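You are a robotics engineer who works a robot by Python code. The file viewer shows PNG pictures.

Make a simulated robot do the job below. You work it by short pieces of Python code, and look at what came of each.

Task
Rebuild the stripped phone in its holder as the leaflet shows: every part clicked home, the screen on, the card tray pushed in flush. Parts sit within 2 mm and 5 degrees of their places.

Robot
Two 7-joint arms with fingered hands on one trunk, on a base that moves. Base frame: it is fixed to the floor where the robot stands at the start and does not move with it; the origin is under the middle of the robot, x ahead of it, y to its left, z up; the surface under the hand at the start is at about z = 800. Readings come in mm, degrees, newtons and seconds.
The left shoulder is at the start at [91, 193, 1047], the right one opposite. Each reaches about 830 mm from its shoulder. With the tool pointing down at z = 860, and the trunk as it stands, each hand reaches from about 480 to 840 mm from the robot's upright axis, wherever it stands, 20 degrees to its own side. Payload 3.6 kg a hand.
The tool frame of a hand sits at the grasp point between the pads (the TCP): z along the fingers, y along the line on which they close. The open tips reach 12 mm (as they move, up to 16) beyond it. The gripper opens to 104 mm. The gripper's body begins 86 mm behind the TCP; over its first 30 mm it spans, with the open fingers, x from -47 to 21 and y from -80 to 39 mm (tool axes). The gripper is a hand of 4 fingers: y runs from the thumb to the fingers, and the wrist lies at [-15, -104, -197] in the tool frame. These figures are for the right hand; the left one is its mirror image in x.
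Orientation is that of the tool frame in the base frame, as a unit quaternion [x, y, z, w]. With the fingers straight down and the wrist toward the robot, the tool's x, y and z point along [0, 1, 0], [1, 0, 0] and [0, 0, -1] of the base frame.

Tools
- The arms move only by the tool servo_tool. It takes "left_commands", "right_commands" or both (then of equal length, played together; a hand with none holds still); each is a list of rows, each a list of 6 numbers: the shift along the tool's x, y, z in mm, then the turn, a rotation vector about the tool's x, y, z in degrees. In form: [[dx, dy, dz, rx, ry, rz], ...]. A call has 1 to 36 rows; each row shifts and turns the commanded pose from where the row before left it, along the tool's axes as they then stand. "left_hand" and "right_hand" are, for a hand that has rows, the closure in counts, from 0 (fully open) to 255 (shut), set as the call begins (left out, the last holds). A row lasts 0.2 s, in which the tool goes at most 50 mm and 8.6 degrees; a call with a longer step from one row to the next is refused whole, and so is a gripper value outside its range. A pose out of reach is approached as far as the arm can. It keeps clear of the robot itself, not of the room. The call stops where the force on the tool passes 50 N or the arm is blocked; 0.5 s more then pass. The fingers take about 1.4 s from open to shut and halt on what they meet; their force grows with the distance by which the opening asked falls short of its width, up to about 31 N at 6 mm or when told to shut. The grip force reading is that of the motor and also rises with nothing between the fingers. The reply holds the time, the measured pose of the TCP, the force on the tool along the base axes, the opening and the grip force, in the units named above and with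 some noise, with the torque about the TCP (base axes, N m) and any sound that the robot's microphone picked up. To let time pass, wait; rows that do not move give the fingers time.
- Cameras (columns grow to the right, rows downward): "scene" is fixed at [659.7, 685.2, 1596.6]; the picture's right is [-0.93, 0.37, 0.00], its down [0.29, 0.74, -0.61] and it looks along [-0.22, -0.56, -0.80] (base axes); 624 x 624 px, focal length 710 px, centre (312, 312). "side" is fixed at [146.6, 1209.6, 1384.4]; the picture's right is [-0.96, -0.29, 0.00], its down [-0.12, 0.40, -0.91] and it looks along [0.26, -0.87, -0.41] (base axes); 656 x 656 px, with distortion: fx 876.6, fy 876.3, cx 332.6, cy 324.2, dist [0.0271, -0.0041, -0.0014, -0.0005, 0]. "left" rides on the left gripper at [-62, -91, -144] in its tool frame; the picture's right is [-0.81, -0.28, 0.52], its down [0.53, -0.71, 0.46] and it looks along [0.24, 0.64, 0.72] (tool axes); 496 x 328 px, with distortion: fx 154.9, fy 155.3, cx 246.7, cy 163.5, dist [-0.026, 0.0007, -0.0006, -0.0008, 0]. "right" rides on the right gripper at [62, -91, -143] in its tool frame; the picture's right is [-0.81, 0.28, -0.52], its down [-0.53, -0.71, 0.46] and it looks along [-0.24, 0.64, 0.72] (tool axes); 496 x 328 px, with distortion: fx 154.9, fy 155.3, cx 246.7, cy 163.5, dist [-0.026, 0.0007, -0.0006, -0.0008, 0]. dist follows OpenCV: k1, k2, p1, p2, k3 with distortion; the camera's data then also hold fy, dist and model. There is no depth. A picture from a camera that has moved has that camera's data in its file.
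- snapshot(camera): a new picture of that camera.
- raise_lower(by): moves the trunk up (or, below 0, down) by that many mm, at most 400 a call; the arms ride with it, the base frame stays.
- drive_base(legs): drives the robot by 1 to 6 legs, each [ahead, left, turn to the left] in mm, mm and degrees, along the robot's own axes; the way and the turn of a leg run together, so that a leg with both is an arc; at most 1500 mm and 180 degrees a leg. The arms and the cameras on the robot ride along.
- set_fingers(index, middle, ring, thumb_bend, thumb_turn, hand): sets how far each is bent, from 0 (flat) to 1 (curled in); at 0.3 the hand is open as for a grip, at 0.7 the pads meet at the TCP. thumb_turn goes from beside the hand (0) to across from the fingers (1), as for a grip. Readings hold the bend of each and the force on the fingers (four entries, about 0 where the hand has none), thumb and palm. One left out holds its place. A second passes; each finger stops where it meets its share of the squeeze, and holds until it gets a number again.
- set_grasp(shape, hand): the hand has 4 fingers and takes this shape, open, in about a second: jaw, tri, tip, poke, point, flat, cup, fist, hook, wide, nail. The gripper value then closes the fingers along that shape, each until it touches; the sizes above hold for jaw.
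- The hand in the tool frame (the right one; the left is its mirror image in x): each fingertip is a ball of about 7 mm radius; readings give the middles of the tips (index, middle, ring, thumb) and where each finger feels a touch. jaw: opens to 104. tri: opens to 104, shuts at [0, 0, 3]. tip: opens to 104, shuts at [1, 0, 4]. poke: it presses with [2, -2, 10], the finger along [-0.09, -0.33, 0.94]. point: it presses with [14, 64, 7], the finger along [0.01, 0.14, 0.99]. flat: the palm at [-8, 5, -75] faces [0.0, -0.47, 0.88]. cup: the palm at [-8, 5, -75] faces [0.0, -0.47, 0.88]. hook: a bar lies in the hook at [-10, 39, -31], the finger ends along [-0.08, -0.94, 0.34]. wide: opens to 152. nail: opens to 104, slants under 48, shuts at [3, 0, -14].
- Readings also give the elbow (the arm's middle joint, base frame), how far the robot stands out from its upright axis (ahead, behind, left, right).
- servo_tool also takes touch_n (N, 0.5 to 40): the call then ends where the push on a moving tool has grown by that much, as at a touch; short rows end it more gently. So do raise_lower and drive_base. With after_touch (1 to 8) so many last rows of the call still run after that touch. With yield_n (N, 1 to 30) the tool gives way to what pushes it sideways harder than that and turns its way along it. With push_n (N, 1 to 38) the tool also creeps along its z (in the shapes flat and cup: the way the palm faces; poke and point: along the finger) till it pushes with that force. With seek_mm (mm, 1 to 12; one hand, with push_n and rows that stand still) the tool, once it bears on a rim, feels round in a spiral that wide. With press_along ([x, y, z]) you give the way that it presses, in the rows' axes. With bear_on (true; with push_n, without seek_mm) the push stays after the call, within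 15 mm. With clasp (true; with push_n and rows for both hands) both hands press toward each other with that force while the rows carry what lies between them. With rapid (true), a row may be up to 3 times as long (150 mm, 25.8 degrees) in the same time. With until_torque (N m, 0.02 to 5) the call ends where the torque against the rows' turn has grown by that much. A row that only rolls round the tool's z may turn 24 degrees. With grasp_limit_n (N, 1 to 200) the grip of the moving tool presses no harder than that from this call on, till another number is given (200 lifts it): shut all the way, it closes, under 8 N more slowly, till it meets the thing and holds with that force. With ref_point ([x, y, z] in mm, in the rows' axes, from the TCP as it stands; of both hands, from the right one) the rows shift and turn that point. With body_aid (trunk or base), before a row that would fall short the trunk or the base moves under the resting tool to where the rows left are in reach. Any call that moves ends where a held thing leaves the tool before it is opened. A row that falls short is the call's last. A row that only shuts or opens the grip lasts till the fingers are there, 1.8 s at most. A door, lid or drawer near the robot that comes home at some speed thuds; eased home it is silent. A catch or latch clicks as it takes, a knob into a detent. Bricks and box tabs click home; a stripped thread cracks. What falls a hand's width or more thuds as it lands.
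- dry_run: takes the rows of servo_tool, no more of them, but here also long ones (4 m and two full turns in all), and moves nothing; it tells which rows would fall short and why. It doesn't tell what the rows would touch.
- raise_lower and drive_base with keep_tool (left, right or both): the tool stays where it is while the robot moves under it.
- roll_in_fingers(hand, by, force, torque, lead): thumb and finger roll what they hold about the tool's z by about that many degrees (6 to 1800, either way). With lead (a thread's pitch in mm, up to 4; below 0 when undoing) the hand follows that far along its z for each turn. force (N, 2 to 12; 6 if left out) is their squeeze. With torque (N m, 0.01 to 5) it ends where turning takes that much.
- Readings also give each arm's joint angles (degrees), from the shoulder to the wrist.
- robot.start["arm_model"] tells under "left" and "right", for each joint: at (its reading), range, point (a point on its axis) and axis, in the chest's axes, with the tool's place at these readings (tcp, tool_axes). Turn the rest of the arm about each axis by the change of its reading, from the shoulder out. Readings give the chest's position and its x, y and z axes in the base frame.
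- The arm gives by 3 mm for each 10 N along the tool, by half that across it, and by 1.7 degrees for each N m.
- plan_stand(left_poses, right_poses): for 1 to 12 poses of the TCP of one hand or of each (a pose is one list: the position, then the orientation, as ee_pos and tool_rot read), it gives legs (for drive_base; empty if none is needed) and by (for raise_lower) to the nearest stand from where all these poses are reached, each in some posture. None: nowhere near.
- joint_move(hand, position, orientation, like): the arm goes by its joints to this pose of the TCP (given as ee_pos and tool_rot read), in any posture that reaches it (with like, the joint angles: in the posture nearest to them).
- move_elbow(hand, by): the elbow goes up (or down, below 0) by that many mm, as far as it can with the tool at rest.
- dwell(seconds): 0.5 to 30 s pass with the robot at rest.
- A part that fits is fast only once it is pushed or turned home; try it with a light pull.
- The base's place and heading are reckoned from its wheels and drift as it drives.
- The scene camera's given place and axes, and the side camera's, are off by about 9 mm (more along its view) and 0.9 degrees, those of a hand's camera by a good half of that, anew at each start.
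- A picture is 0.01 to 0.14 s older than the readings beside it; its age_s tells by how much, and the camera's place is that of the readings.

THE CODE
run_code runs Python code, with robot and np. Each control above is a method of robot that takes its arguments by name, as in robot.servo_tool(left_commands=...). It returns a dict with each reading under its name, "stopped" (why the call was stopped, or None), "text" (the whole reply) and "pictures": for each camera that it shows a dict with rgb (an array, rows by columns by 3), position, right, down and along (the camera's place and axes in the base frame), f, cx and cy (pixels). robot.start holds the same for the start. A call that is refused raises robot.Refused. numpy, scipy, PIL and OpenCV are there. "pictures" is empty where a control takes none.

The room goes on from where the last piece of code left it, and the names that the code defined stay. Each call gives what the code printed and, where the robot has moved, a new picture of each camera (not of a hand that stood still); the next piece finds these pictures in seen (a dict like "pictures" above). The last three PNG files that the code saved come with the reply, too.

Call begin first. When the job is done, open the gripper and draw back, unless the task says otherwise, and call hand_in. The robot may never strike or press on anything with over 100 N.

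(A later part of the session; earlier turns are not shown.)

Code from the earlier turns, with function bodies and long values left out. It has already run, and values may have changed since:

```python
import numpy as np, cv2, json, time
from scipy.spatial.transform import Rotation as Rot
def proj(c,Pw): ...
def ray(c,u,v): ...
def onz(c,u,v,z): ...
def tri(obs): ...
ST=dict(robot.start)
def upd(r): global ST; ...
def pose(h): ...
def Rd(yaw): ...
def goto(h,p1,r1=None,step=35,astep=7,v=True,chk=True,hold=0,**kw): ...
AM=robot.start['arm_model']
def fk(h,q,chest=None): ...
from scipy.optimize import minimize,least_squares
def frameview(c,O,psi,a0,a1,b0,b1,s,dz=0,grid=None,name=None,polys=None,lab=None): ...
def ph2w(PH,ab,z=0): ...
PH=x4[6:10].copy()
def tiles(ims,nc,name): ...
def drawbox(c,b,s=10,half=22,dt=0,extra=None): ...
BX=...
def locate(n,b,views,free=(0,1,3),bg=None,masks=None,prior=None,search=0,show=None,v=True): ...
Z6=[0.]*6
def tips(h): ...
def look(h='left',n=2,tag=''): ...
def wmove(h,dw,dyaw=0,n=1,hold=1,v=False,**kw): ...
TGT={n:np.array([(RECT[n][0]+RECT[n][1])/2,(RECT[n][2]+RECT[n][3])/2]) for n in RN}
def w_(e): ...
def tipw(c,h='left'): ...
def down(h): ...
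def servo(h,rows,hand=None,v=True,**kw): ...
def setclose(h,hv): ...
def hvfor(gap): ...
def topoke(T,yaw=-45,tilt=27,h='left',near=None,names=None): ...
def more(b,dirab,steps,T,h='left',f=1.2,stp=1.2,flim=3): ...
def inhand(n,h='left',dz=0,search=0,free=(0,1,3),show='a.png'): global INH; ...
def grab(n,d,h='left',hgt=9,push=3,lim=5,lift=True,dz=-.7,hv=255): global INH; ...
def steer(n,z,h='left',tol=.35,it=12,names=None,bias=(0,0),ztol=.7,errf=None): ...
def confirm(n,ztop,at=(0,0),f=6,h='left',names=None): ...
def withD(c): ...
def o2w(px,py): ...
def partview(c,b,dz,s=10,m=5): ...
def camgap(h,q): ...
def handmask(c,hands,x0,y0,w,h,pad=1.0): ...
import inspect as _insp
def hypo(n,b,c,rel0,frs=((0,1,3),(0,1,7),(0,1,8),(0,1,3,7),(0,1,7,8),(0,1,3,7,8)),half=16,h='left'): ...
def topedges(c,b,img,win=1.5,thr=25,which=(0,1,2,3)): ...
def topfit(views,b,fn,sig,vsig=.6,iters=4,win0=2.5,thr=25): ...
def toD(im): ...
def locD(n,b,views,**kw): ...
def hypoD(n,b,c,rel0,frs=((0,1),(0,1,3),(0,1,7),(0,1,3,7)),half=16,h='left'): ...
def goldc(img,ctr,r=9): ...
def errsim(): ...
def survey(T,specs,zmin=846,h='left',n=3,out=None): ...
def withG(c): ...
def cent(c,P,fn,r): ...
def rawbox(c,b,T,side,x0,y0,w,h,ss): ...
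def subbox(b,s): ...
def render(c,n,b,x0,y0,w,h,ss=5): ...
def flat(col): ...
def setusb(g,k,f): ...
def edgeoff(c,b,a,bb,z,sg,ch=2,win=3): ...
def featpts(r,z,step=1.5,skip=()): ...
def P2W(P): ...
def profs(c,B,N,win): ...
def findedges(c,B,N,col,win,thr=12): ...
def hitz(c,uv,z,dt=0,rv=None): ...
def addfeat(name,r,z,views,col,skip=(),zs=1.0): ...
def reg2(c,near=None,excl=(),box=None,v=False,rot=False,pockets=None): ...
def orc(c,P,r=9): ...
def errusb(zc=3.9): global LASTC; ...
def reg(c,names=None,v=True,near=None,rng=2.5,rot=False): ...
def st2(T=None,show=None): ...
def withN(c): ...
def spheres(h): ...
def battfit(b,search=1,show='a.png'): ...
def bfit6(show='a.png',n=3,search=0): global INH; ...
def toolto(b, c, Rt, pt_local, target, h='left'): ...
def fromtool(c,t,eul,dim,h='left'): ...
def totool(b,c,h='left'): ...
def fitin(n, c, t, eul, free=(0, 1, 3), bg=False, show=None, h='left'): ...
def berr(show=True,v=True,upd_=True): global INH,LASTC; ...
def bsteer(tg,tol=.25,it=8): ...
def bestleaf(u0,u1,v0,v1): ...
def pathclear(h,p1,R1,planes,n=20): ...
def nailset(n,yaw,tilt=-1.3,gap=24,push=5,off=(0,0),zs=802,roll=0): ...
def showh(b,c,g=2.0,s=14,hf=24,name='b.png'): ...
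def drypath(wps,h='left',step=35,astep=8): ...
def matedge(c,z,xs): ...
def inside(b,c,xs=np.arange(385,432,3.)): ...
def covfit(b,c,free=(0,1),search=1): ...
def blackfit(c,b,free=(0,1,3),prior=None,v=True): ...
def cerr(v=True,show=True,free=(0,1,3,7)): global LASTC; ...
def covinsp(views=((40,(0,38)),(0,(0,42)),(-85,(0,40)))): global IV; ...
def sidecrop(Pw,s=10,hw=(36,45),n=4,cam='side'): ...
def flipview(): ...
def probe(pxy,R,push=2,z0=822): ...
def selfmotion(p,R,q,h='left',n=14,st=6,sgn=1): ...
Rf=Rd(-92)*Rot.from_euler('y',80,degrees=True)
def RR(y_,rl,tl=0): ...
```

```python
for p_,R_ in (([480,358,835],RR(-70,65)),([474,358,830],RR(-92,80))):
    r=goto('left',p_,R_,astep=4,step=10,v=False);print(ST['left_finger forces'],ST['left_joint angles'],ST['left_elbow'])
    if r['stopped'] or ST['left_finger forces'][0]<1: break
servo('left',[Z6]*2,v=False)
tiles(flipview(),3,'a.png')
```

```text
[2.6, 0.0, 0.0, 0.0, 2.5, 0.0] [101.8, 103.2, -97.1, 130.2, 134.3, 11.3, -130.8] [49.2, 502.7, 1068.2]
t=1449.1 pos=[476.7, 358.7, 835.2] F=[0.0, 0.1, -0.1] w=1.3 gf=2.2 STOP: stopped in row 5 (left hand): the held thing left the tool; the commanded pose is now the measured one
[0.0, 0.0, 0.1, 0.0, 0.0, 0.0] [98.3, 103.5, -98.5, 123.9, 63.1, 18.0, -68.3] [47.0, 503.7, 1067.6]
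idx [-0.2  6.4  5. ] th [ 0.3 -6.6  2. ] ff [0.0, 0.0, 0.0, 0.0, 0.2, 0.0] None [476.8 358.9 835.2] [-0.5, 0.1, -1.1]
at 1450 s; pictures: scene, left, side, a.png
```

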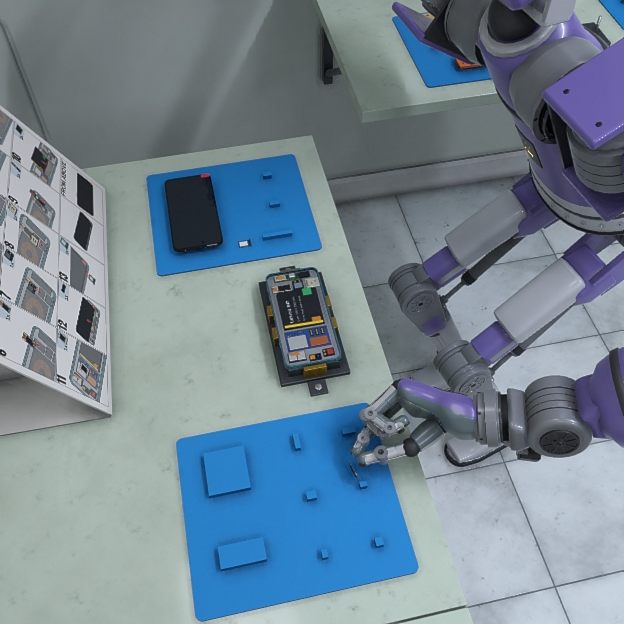

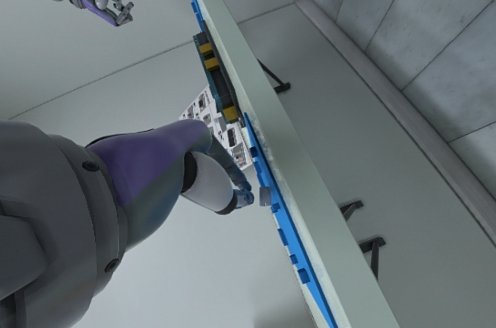

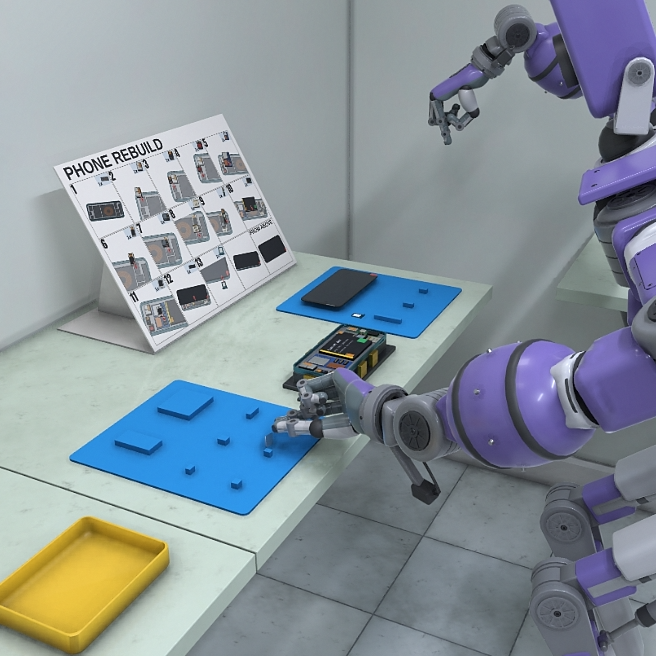

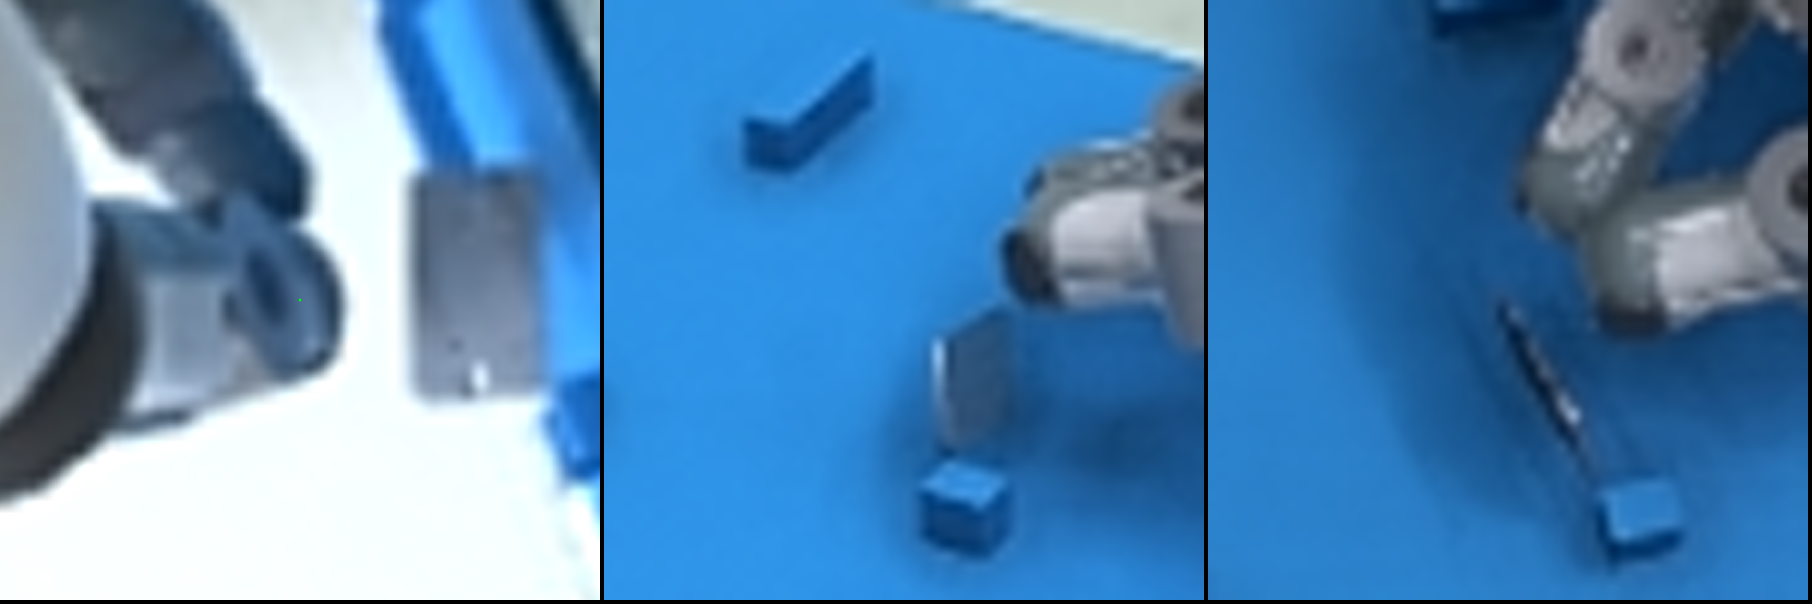

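```python
wmove('left',np.array([-5,0,70.]),n=4)
r=goto('left',[490,358,930],RR(-65,60),astep=5,step=15,v=False);print(ST['left_joint angles'])
r=goto('left',[520,360,940],RR(-60,20),astep=4,step=15,v=False);print(ST['left_joint angles'])
r=goto('left',[540,360,930],RR(-40,0),astep=5,step=15,v=False);print(ST['left_joint angles'])
tiles([sidecrop([490,368,808],10,(30,30)),sidecrop([490,368,808],10,(30,30),cam='scene')],2,'a.png')
```

```text
[119.0, 105.6, -87.2, 135.5, 56.0, -24.3, -34.7]
[120.3, 84.0, -70.1, 105.2, 103.7, -64.3, -46.3]
[120.2, 75.8, -70.2, 92.2, 104.4, -71.3, -24.3]
at 1456 s; pictures: scene, left, side, a.png
```

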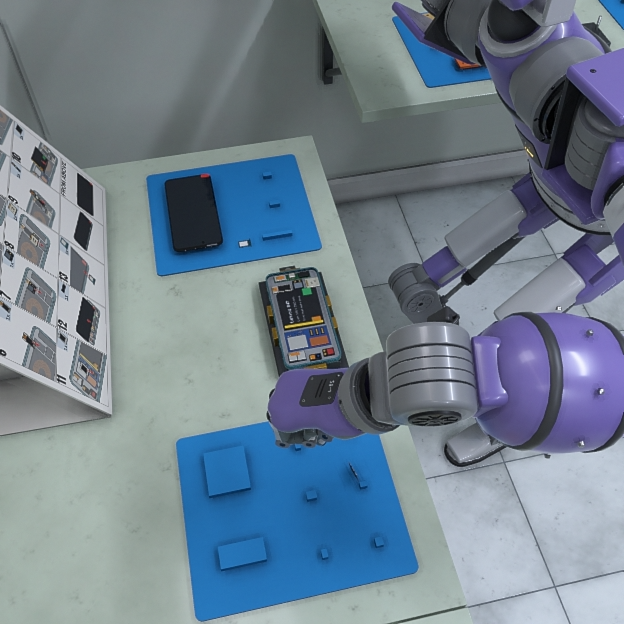

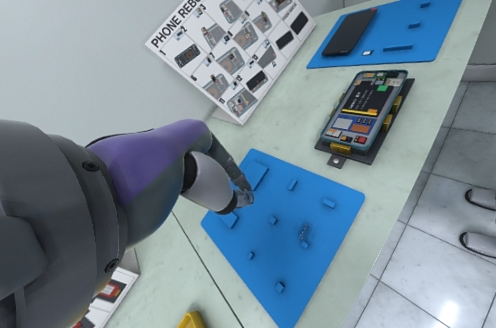

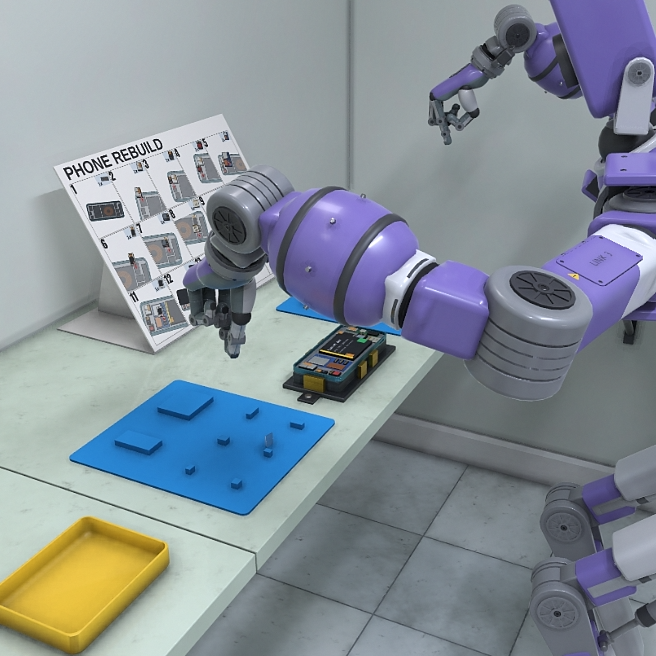

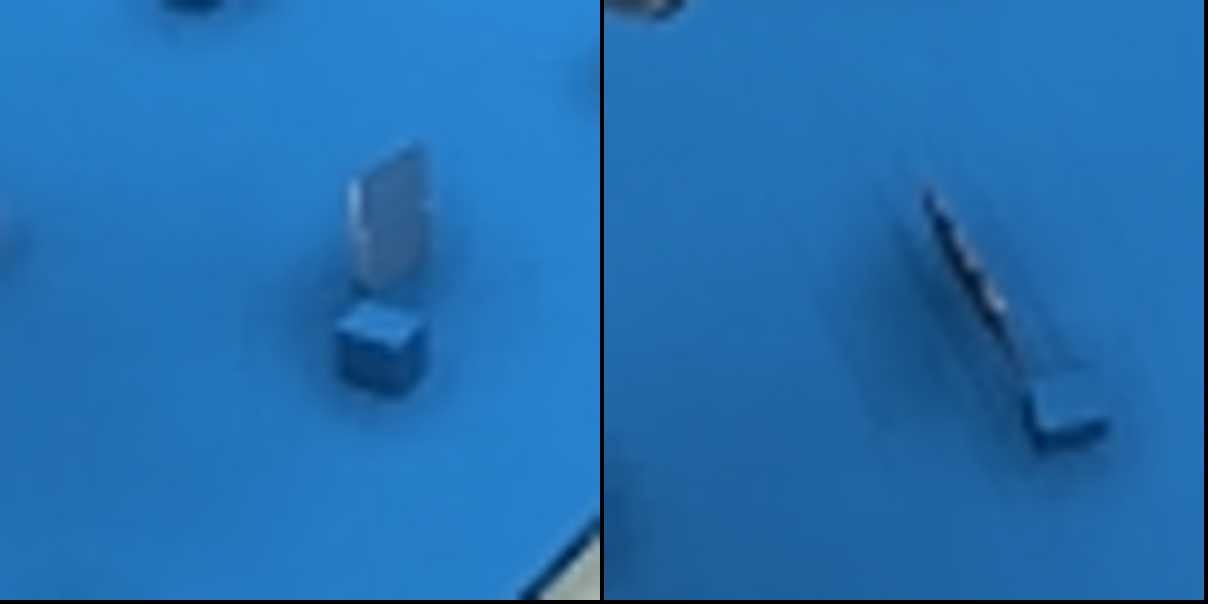

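```python
Tq=np.array([494,365,809.])
EV=survey(Tq,[(-60,(0,40),(385,160)),(-10,(0,40),(385,160)),(45,(0,38),(385,160)),(95,(0,25),(385,160))],zmin=845)
tiles([drawbox(c,np.r_[Tq,0,1e-3,1e-3,1e-3,0,0],7,45) for c in EV],2,'a.png')
for c in EV: print(proj(c,Tq))
```

```text
-60 (0, 40) [604. 373. 870.] [-57.  18. 129.] 144 95.0 [113.  79. -79. 103.  82. -37. -47.]
-10 (0, 40) [558. 455. 870.] [-52. -32. 128.] 144 95.0 [109.  78. -76. 112.  38. -69.  19.]
45 (0, 38) [456. 470. 870.] [ -7. -58. 133.] 147 95.0 [ 116.   71.  -83.  110.   41. -116.   60.]
95 (0, 25) [379. 396. 865.] [ 10. -55. 159.] 168 95.0 [ 162.   62. -136.  113.   90. -115.  128.]
[383.12 158.28]
[378.05 157.55]
[381.75 158.59]
[379.58 156.08]
at 1465 s; pictures: scene, left, side, a.png
```

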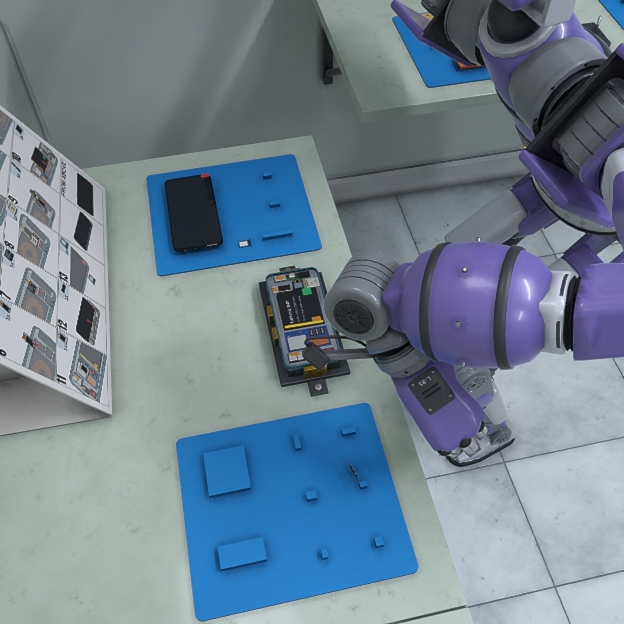

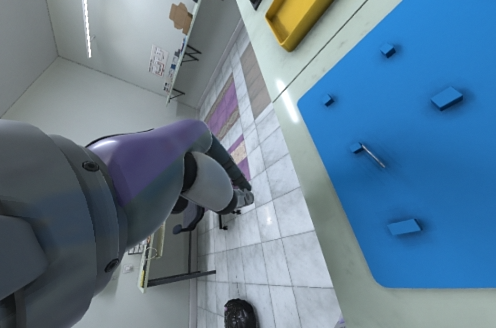

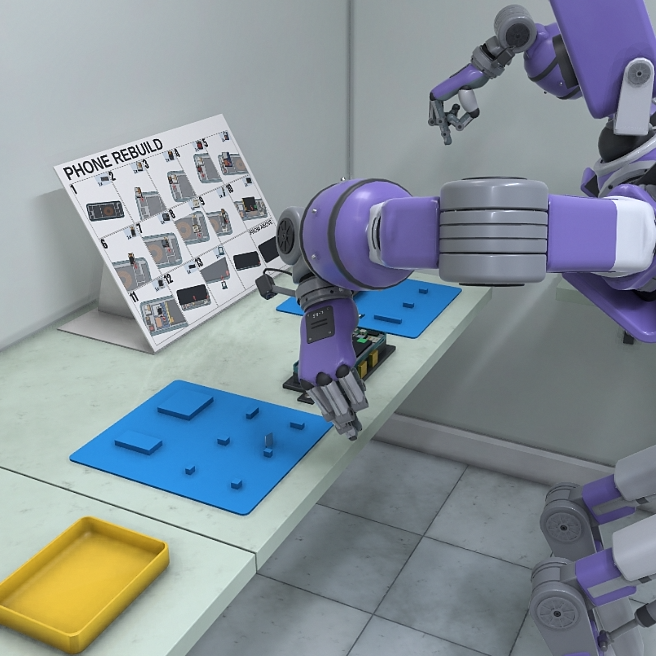

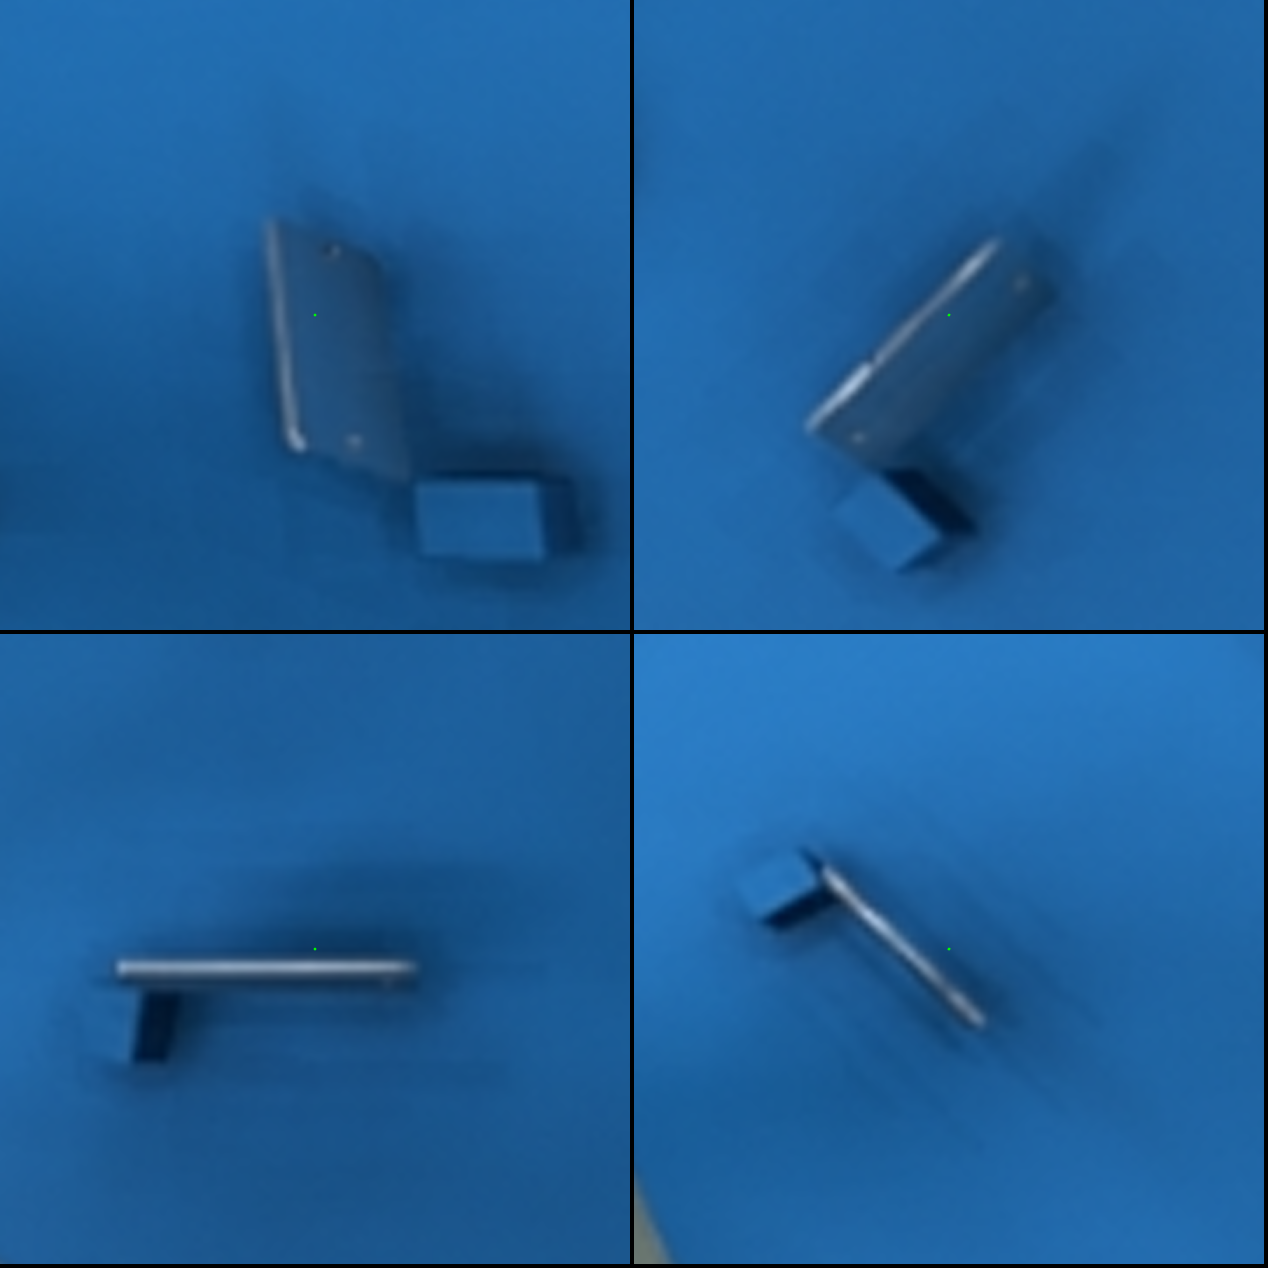

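```python
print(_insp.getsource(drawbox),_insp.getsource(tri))
def cp(c,T,X,Y,s,hf): uv=proj(c,T);return (int(round(uv[0]))-hf+(X+.5)/s-.5,int(round(uv[1]))-hf+(Y+.5)/s-.5)
def tri2(obs):
    A=np.zeros((3,3));bb=np.zeros(3)
    for c,uv in obs:
        o,w=ray(c,*uv);w=w/np.linalg.norm(w);M=np.eye(3)-np.outer(w,w);A+=M;bb+=M@o
    return np.linalg.solve(A,bb)
TRc=tri2([(c,cp(c,Tq,*xy,7,45)) for c,xy in zip(EV,[(272,219),(366,238),(415,334),(348,390)])])
TLc=tri2([(c,cp(c,Tq,*xy,7,45)) for c,xy in zip(EV,[(298,447),(174,428),(118,334),(192,238)])])
print(TRc,TLc,np.linalg.norm(TRc-TLc),onz(EV[0],*cp(EV[0],Tq,378,262,7,45),802),onz(EV[0],*cp(EV[0],Tq,412,483,7,45),810))
```

```text
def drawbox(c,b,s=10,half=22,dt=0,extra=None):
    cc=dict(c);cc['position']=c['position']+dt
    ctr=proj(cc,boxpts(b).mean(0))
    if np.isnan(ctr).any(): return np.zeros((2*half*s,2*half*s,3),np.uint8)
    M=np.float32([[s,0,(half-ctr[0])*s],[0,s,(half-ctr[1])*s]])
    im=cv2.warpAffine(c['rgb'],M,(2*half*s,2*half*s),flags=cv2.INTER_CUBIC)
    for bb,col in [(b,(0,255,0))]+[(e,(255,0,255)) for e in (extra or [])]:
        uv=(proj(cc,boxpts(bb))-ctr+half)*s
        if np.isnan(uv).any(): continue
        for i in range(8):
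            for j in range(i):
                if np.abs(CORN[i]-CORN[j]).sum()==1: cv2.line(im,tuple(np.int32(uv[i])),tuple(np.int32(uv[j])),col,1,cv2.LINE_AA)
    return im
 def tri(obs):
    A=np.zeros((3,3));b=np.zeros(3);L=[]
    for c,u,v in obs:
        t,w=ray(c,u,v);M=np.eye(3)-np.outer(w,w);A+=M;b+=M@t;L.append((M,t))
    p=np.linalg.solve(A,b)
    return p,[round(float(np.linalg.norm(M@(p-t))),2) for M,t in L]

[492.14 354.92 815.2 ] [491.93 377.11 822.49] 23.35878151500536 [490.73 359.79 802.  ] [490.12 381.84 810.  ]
at 1465 s; pictures: none, as the robot has not moved
```

```python
goto('left',[470,385,885],Rd(45)*Rot.from_euler('y',15,degrees=True),v=False);goto('left',[520,364,870],Rd(0),v=False)
upd(robot.set_grasp(shape='poke',hand='left'));upd(robot.dwell(seconds=.6));print(ST['left_fingertips'])
t0=np.array(ST['left_fingertips'][0]);R=Rd(0)
goto('left',np.array([506,364,840])-R.apply(t0),R,v=False,step=12)
goto('left',np.array([506,364,815.5])-R.apply(t0),R,v=False,step=8,hold=1)
c=look('left',2);print(tipw(c))
r=wmove('left',np.array([-17.,0,0]),n=14,hold=3,touch_n=2.5,v=True)
wmove('left',np.array([6,0,35.]),n=3)
tiles([sidecrop([485,368,808],10,(30,30)),sidecrop([485,368,808],10,(30,30),cam='scene')],2,'a.png')
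```

```text
[[-2.9, -1.6, 1.6], [9.5, -4.3, -47.5], [25.2, -7.4, -55.0], [-5.9, -3.7, -41.3]]
[507.91 366.24 814.66]
t=1476.8 pos=[492.8, 367.8, 816.6] F=[0.1, 0.7, -0.3] w=0.0 gf=0.1 meanF=[0.2, -0.22, 0.13]
at 1478 s; pictures: scene, left, side, a.png
```

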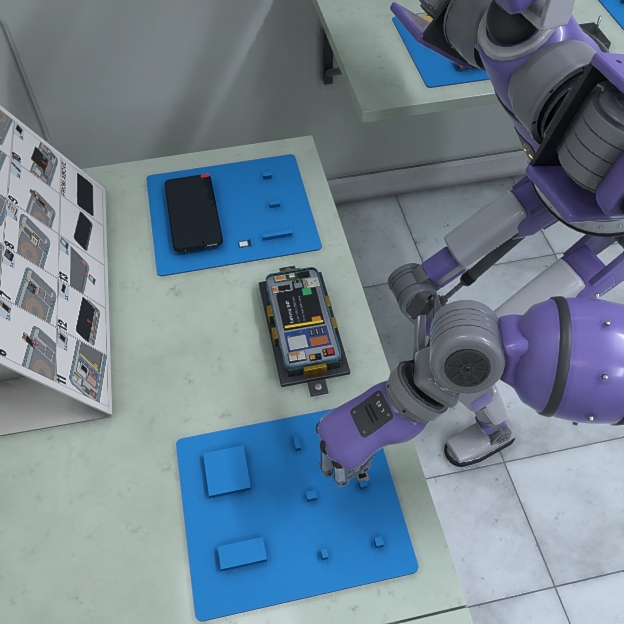

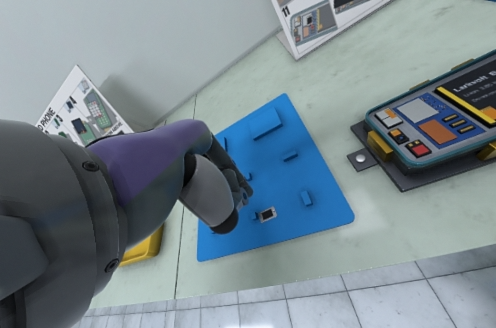

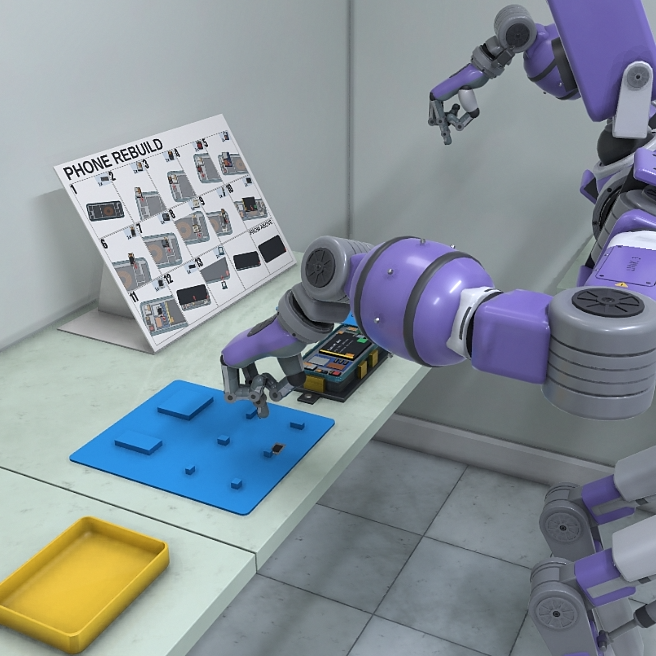

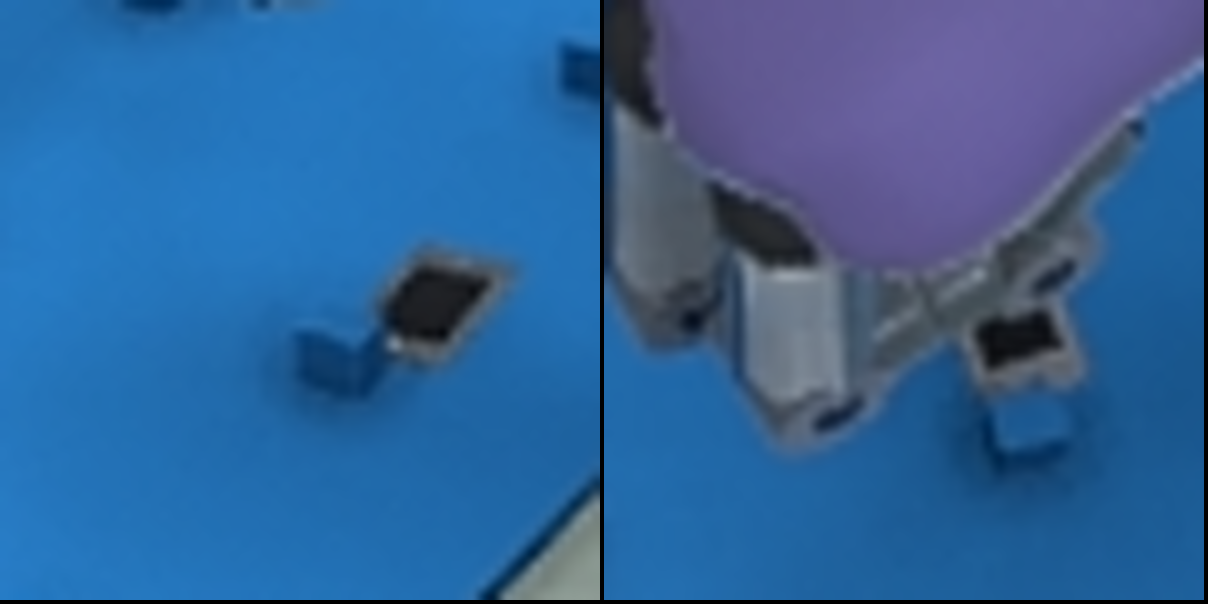

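```python
wmove('left',np.array([0,0,20.]),n=1)
Tq=np.array([483,370,803.])
EV=survey(Tq,[(-10,(0,40),(385,160)),(-60,(0,40),(385,160)),(45,(0,38),(385,160))],zmin=840)
tiles([frameview(c,[0,0,802.7],0,455,515,340,400,9,grid=10) for c in EV],3,'a.png')
```

```text
-10 (0, 40) [547. 460. 864.] [-55. -32. 130.] 144 95.0 [ 139.   81. -110.  115.   38.  -65.   24.]
-60 (0, 40) [593. 378. 864.] [-56.  20. 128.] 144 95.0 [ 137.   81. -108.  104.   86.  -31.  -48.]
45 (0, 38) [445. 475. 864.] [ -9. -57. 131.] 147 95.0 [ 134.   73. -106.  113.   46. -110.   66.]
at 1486 s; pictures: scene, left, side, a.png
```

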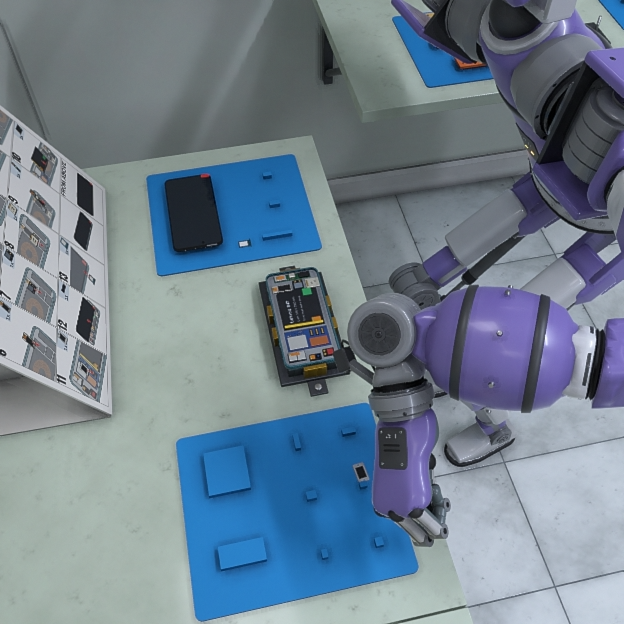

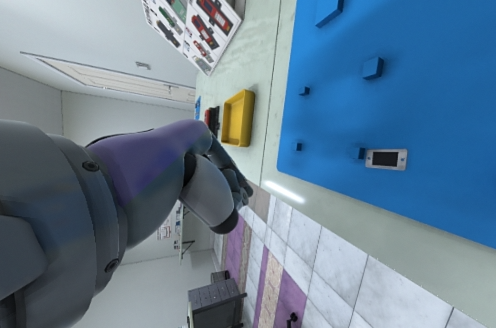

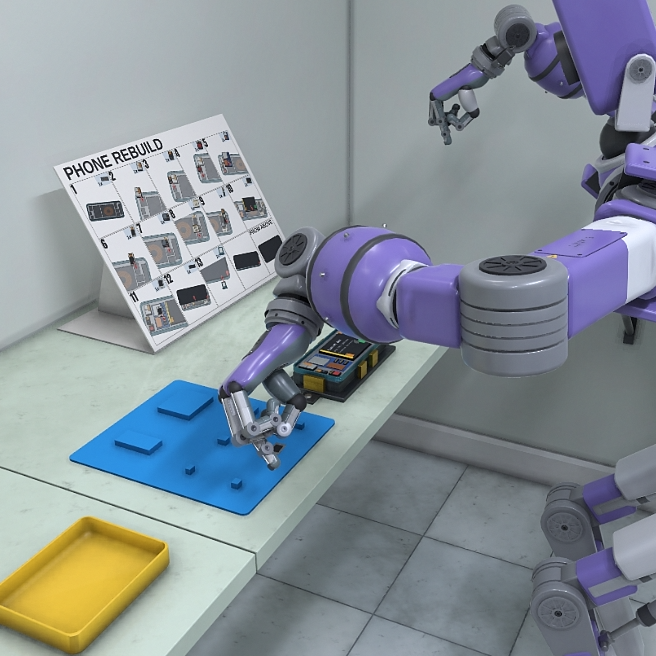

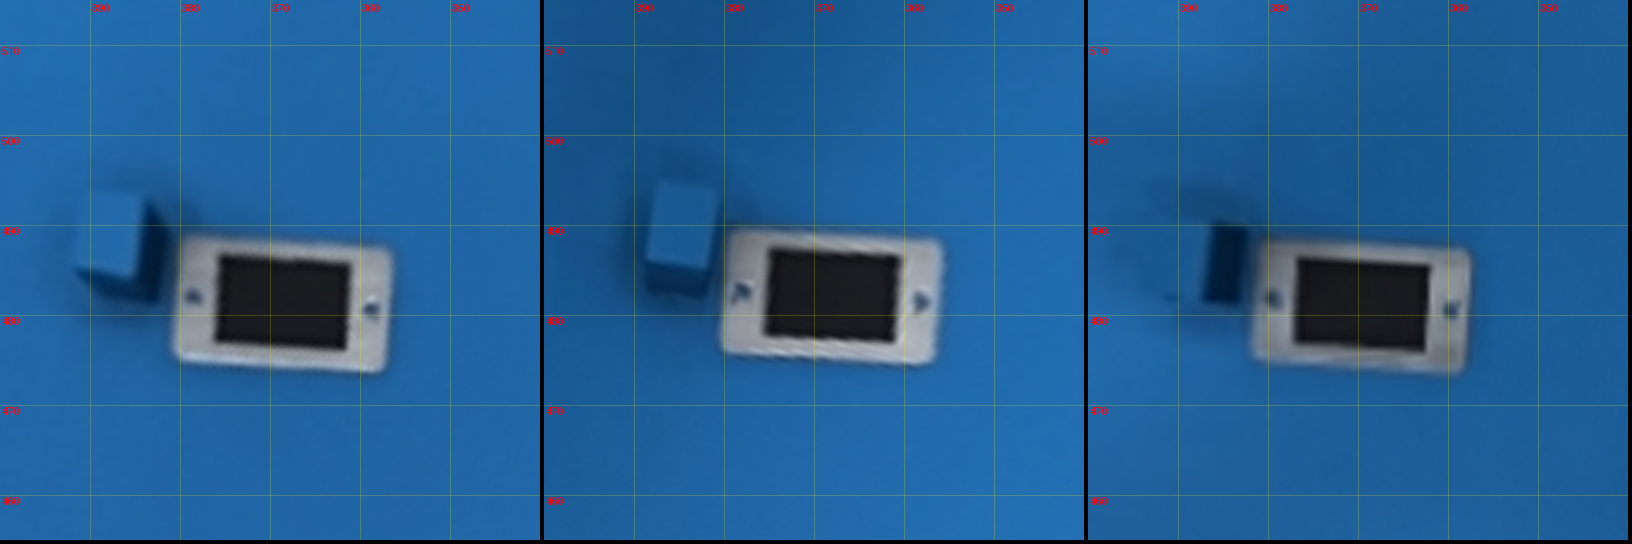

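```python
b0=np.array([481.5,368.8,802,-93.4,14.76,9.78,.75,0,0])
bk,EVr=topfit(EV,b0,lambda c:-c['rgbf'].mean(2),[2,2,0,3,0,0,0,0,0],thr=25);bk[4:6]=[24,14];BX['cover']=bk.copy()
goto('left',[490,380,865],Rd(15),v=False)
upd(robot.set_grasp(shape='nail',hand='left'));setclose('left',hvfor(25))
goto('left',[482,371,830],Rd(-3.4),v=False,step=15)
b=nailset('cover',bk[3]+90,tilt=-1.6,push=4,off=(-1.5,0))
r=servo('left',[Z6]*7,hand=255,push_n=4,grasp_limit_n=2);print(tips('left'),r.get('left_touch'))
r=wmove('left',np.array([3.,-12,0]),n=8,hold=0,push_n=4,v=True);print(tips('left'))
r=wmove('left',np.array([14.,-12,0]),n=10,hold=1,push_n=4,v=True);print(tips('left'))
r=servo('left',[Z6]*4,hand=hvfor(28),push_n=1);print(tips('left'))
wmove('left',np.array([0,0,5.]),n=2);print(tips('left'))
if max(ST['left_finger forces'])<.5: wmove('left',np.array([0,0,14.]),n=2)
b0=BX['cover'].copy();b0[:2]+=[17,-24]
c=look('left',3);b=locate('cover',b0,[c],bg=True,masks=[c['occ']],search=4,show='a.png');BX['cover']=b.copy()
```

```text
topfit [481.53 368.67 802.   -93.46  14.76   9.78   0.75   0.     0.  ] med 0.04 n 132 
 [[0.1, 0.1, 0.0], [-0.7, 0.6, -0.0], [0.3, -1.0, -0.0]]
cover -> [481.95 368.3  802.   -93.46] [0. 0.] rms [13.7]
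moved since survey [ 0.42 -0.37] 0.0 hand off by [ 1.78  1.42 -0.77] idx [ -3.4  16.  -13.5] th [ -1.9 -15.8 -15.4] ff [0.1, 0.0, 0.0, 0.0, 0.0, 0.0]
t=1498.9 pos=[479.8, 369.8, 795.5] F=[-0.8, 0.3, 4.0] w=17.0 gf=0.0 meanF=[-0.77, 0.35, 3.18] | left_touch: [None, None, None, [-2.2, -17.7, -7.0]]
idx [ -3.2  14.7 -13.6] th [ -1.9 -15.8 -15.4] ff [0.2, 0.0, 0.1, 0.1, 4.3, 0.0] [None, None, None, [-2.2, -17.7, -7.0]]
t=1500.5 pos=[480.8, 369.7, 795.2] F=[-1.0, -0.2, 4.8] w=10.6 gf=1.7 meanF=[-0.39, -0.06, 3.9] | left_touch: [[-2.2, 7.9, -8.4], None, None, [-0.1, -11.4, -8.2]]
idx [ -2.9  10.4 -14.3] th [ -2.1 -14.4 -15.4] ff [3.8, 0.0, 0.1, 0.0, 4.0, 0.1] [[-2.2, 7.9, -8.4], None, None, [-0.1, -11.4, -8.2]]
t=1502.6 pos=[484.0, 358.8, 795.1] F=[0.6, 1.5, 2.7] w=10.2 gf=2.2 | left_touch: [[-1.8, 6.6, -7.3], None, None, [0.6, -10.3, -8.2]]
idx [ -2.9  10.4 -14.3] th [ -2.1 -14.4 -15.4] ff [2.7, 0.0, 0.0, 0.1, 2.7, 0.0]
t=1505.0 pos=[498.0, 348.2, 795.6] F=[-2.5, 0.6, 4.0] w=10.1 gf=1.9 | left_touch: [[-1.2, 6.2, -8.2], None, None, [-0.5, -10.8, -8.4]]
idx [ -2.9  10.4 -14.3] th [ -2.5 -13.7 -15.4] ff [1.9, 0.0, 0.0, 0.1, 4.8, 0.1]
t=1506.6 pos=[497.5, 345.5, 794.9] F=[1.4, 0.4, 1.8] w=21.6 gf=0.0 meanF=[0.7, -0.43, 1.41] | left_touch: [None, None, None, [-0.7, -21.4, -7.4]]
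idx [ -3.   15.6 -13.5] th [ -3.  -18.5 -16.1] ff [0.1, 0.0, 0.1, 0.0, 1.9, 0.0]
idx [ -3.4  16.2 -13.8] th [ -1.9 -18.3 -14.9] ff [0.0, 0.0, 0.0, 0.0, 0.0, 0.0]
cover -> [496.57 344.45 802.   -93.37] [0. 0.] rms [12.0]
at 1509 s; pictures: scene, left, side, a.png
```

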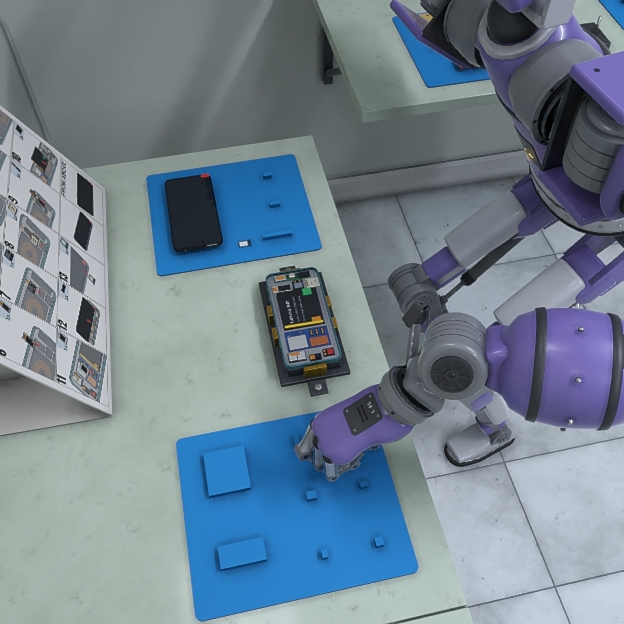

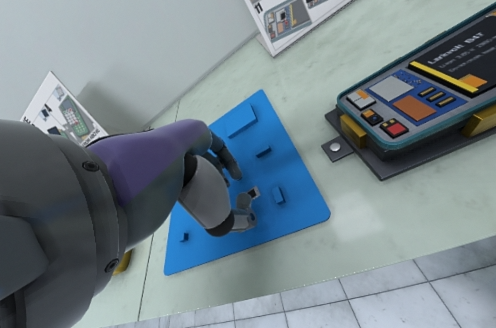

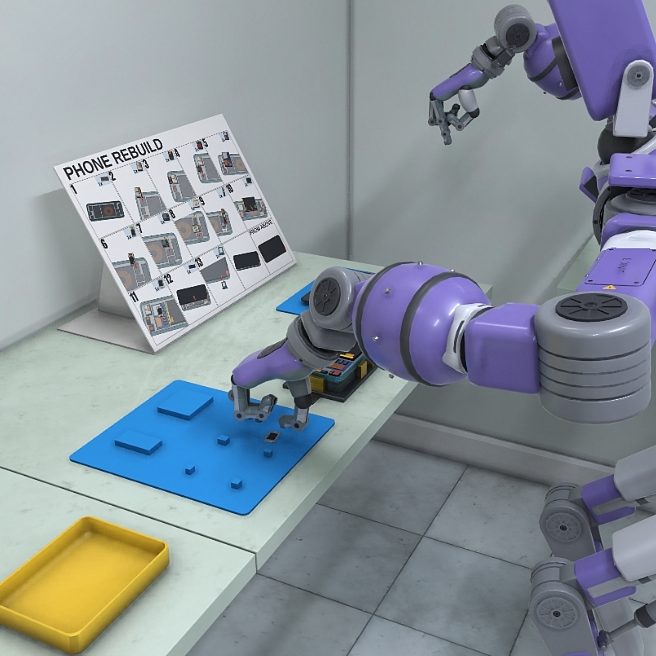

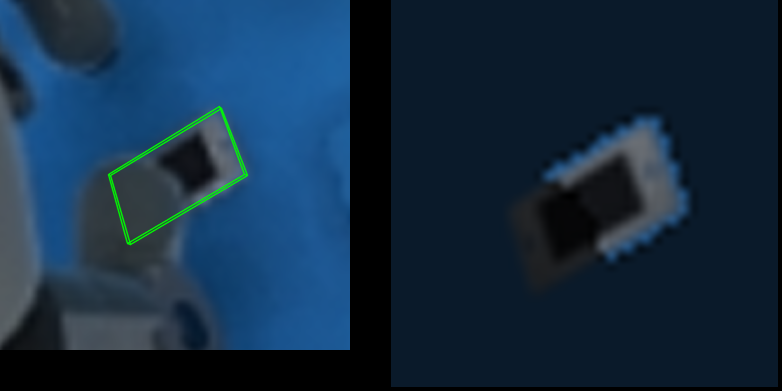

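```python
wmove('left',np.array([0,0,40.]),n=2)
EV=survey(BX['cover'][:3],[(-10,(0,40),(385,160)),(45,(0,38),(385,160))],zmin=840)
b0=BX['cover'].copy();b0[4:6]=[14.76,9.78]
bk,EVr=topfit(EV,b0,lambda c:-c['rgbf'].mean(2),[2,2,0,3,0,0,0,0,0],thr=25);bk[4:6]=[24,14];bk[3]+=180;BX['cover']=bk.copy()
goto('left',[490,360,865],Rd(70),v=False)
upd(robot.set_grasp(shape='tip',hand='left'));setclose('left',218)
Rq=RR(bk[3],-5,-.2);NM=np.array([0.4,-.85,12.]);pq=bk[:3]-Rq.apply(NM)
Rpl=RR(PH[3],-5,-.2);ppl=ph2w(PH,TGT['cover'],1.3)-Rpl.apply(NM)
print(drypath([(pq,Rq),(pq+[0,0,35],Rq),(ppl+[0,0,15],Rpl),(ppl,Rpl)]))
goto('left',pq+[0,0,30],Rq,v=False,step=25);goto('left',pq+[0,0,8],Rq,v=False,step=8,hold=2);print(ST['left_joint angles'],tips('left'))
c=look('left',4);b=blackfit(c,bk,(0,1));print(c['tcp']+pose('left')[1].apply(NM)-b[:3],b[:3]-bk[:3])
showh(b,c,g=1.7,s=14,hf=24)
```

```text
-10 (0, 40) [560. 434. 866.] [-53. -34. 131.] 147 95.0 [127.  76. -97. 114.  37. -70.  26.]
45 (0, 38) [458. 448. 865.] [ -6. -59. 134.] 150 95.0 [ 127.   68.  -95.  112.   46. -115.   66.]
topfit [495.96 344.99 802.   -90.62  14.76   9.78   0.75   0.     0.  ] med 0.03 n 91 
 [[0.1, -0.3, -0.1], [-0.1, 0.2, -0.1]]
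(18, 'every row is in reach\nleft fingertips at the last pose, as now bent (base frame): [[474.0, 170.0, 835.0], [458.0, 186.0, 886.0], [457.0, 204.0, 891.0], [445.0, 176.0, 836.0]]')
[123.8, 61.6, -94.1, 114.2, 59.8, -111.3, 139.6] idx [-2.  15.5  4.3] th [  0.5 -14.6   3.1] ff [0.1, 0.1, 0.0, 0.0, 0.0, 0.0]
black [0, 1] [ 0.95 -2.5  19.82] yaw rel 0.3 [0. 0.] n [ 0 10 13  0] rms 0.09 grow 0.0
[-0.14  1.66  7.83] [ 0.62 -0.42  0.  ]
at 1521 s; pictures: scene, left, side, b.png
```

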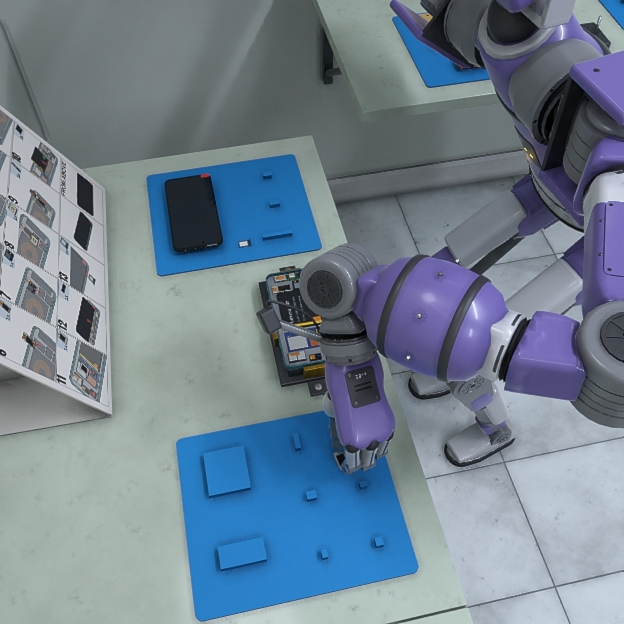

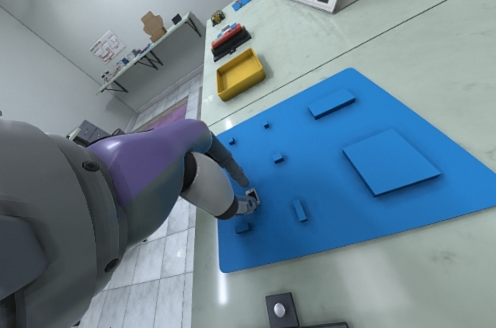

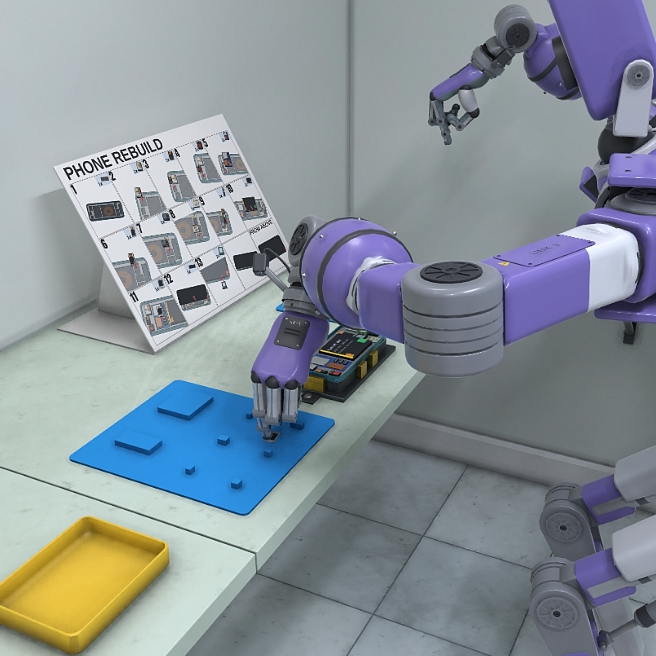

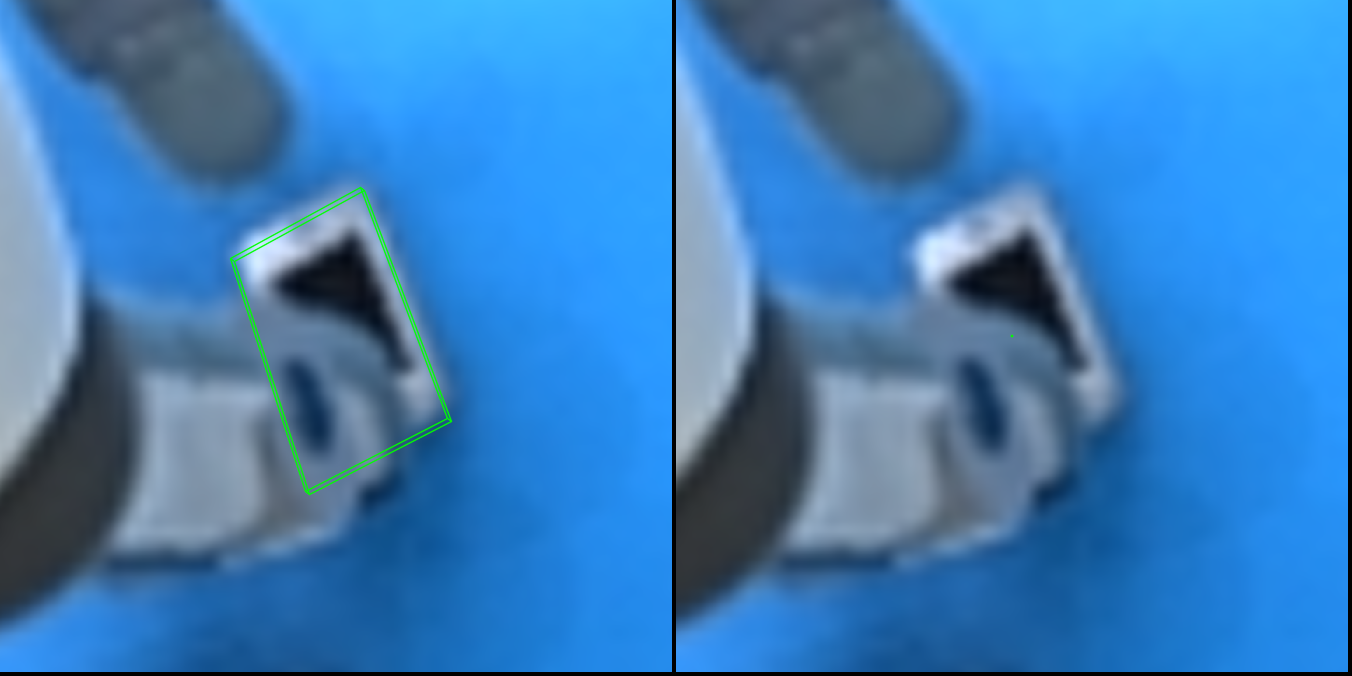

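```python
Rq=RR(bk[3],-7,0.2);NM=np.array([2.0,-.85,12.]);bm=(b+bk)/2
c=look('left',2);d=bm[:3]+[0,0,5]-(c['tcp']+Rq.apply(NM));goto('left',pose('left')[0]+d,Rq,v=False,step=3,hold=1)
r=wmove('left',np.array([0,0,-9.]),n=16,hold=0,touch_n=1.5,v=True)
r=servo('left',[Z6]*5,push_n=3.5,press_along=down('left'));print(tips('left'),r.get('left_touch'))
c=look('left',4);b=blackfit(c,bm,(0,1));showh(b,c,g=1.7,name='c.png')
r=servo('left',[Z6]*7,hand=255,push_n=3.5,press_along=down('left'),grasp_limit_n=2.5);print(tips('left'),r.get('left_touch'))
c=look('left',4);showh(b,c,g=1.7)
```

```text
t=1524.4 pos=[495.9, 344.0, 815.7] F=[0.6, 0.3, 0.2] w=13.2 gf=0.1 STOP: stopped in row 9 (left hand): the force on the tool changed by as much as was asked; the commanded pose now li
t=1525.9 pos=[495.7, 343.8, 815.2] F=[0.6, -0.2, 2.3] w=16.5 gf=0.1 meanF=[-0.04, -0.36, 2.91] | left_touch: [[-3.2, 15.4, 12.6], None, None, None]
idx [-0.6 13.2  3.4] th [  0.6 -14.8   1.8] ff [2.4, 0.0, 0.0, 0.0, 0.1, 0.0] [[-3.2, 15.4, 12.6], None, None, None]
black [0, 1] [ 0.66  0.73 12.39] yaw rel -0.3 [0. 0.] n [ 0 11 18  9] rms 0.12 grow -0.78
t=1528.1 pos=[495.4, 344.3, 815.7] F=[0.6, 1.6, 2.3] w=0.0 gf=2.5 meanF=[0.05, 1.5, 3.21] | left_touch: [[1.5, 11.4, 11.8], None, None, [5.3, -13.3, 12.4]]
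idx [-2.2  8.5  5.3] th [  0.  -12.    3.6] ff [5.4, 0.0, 0.0, 0.1, 2.9, 0.0] [[1.5, 11.4, 11.8], None, None, [5.3, -13.3, 12.4]]
at 1528 s; pictures: scene, left, side, c.png, b.png
```

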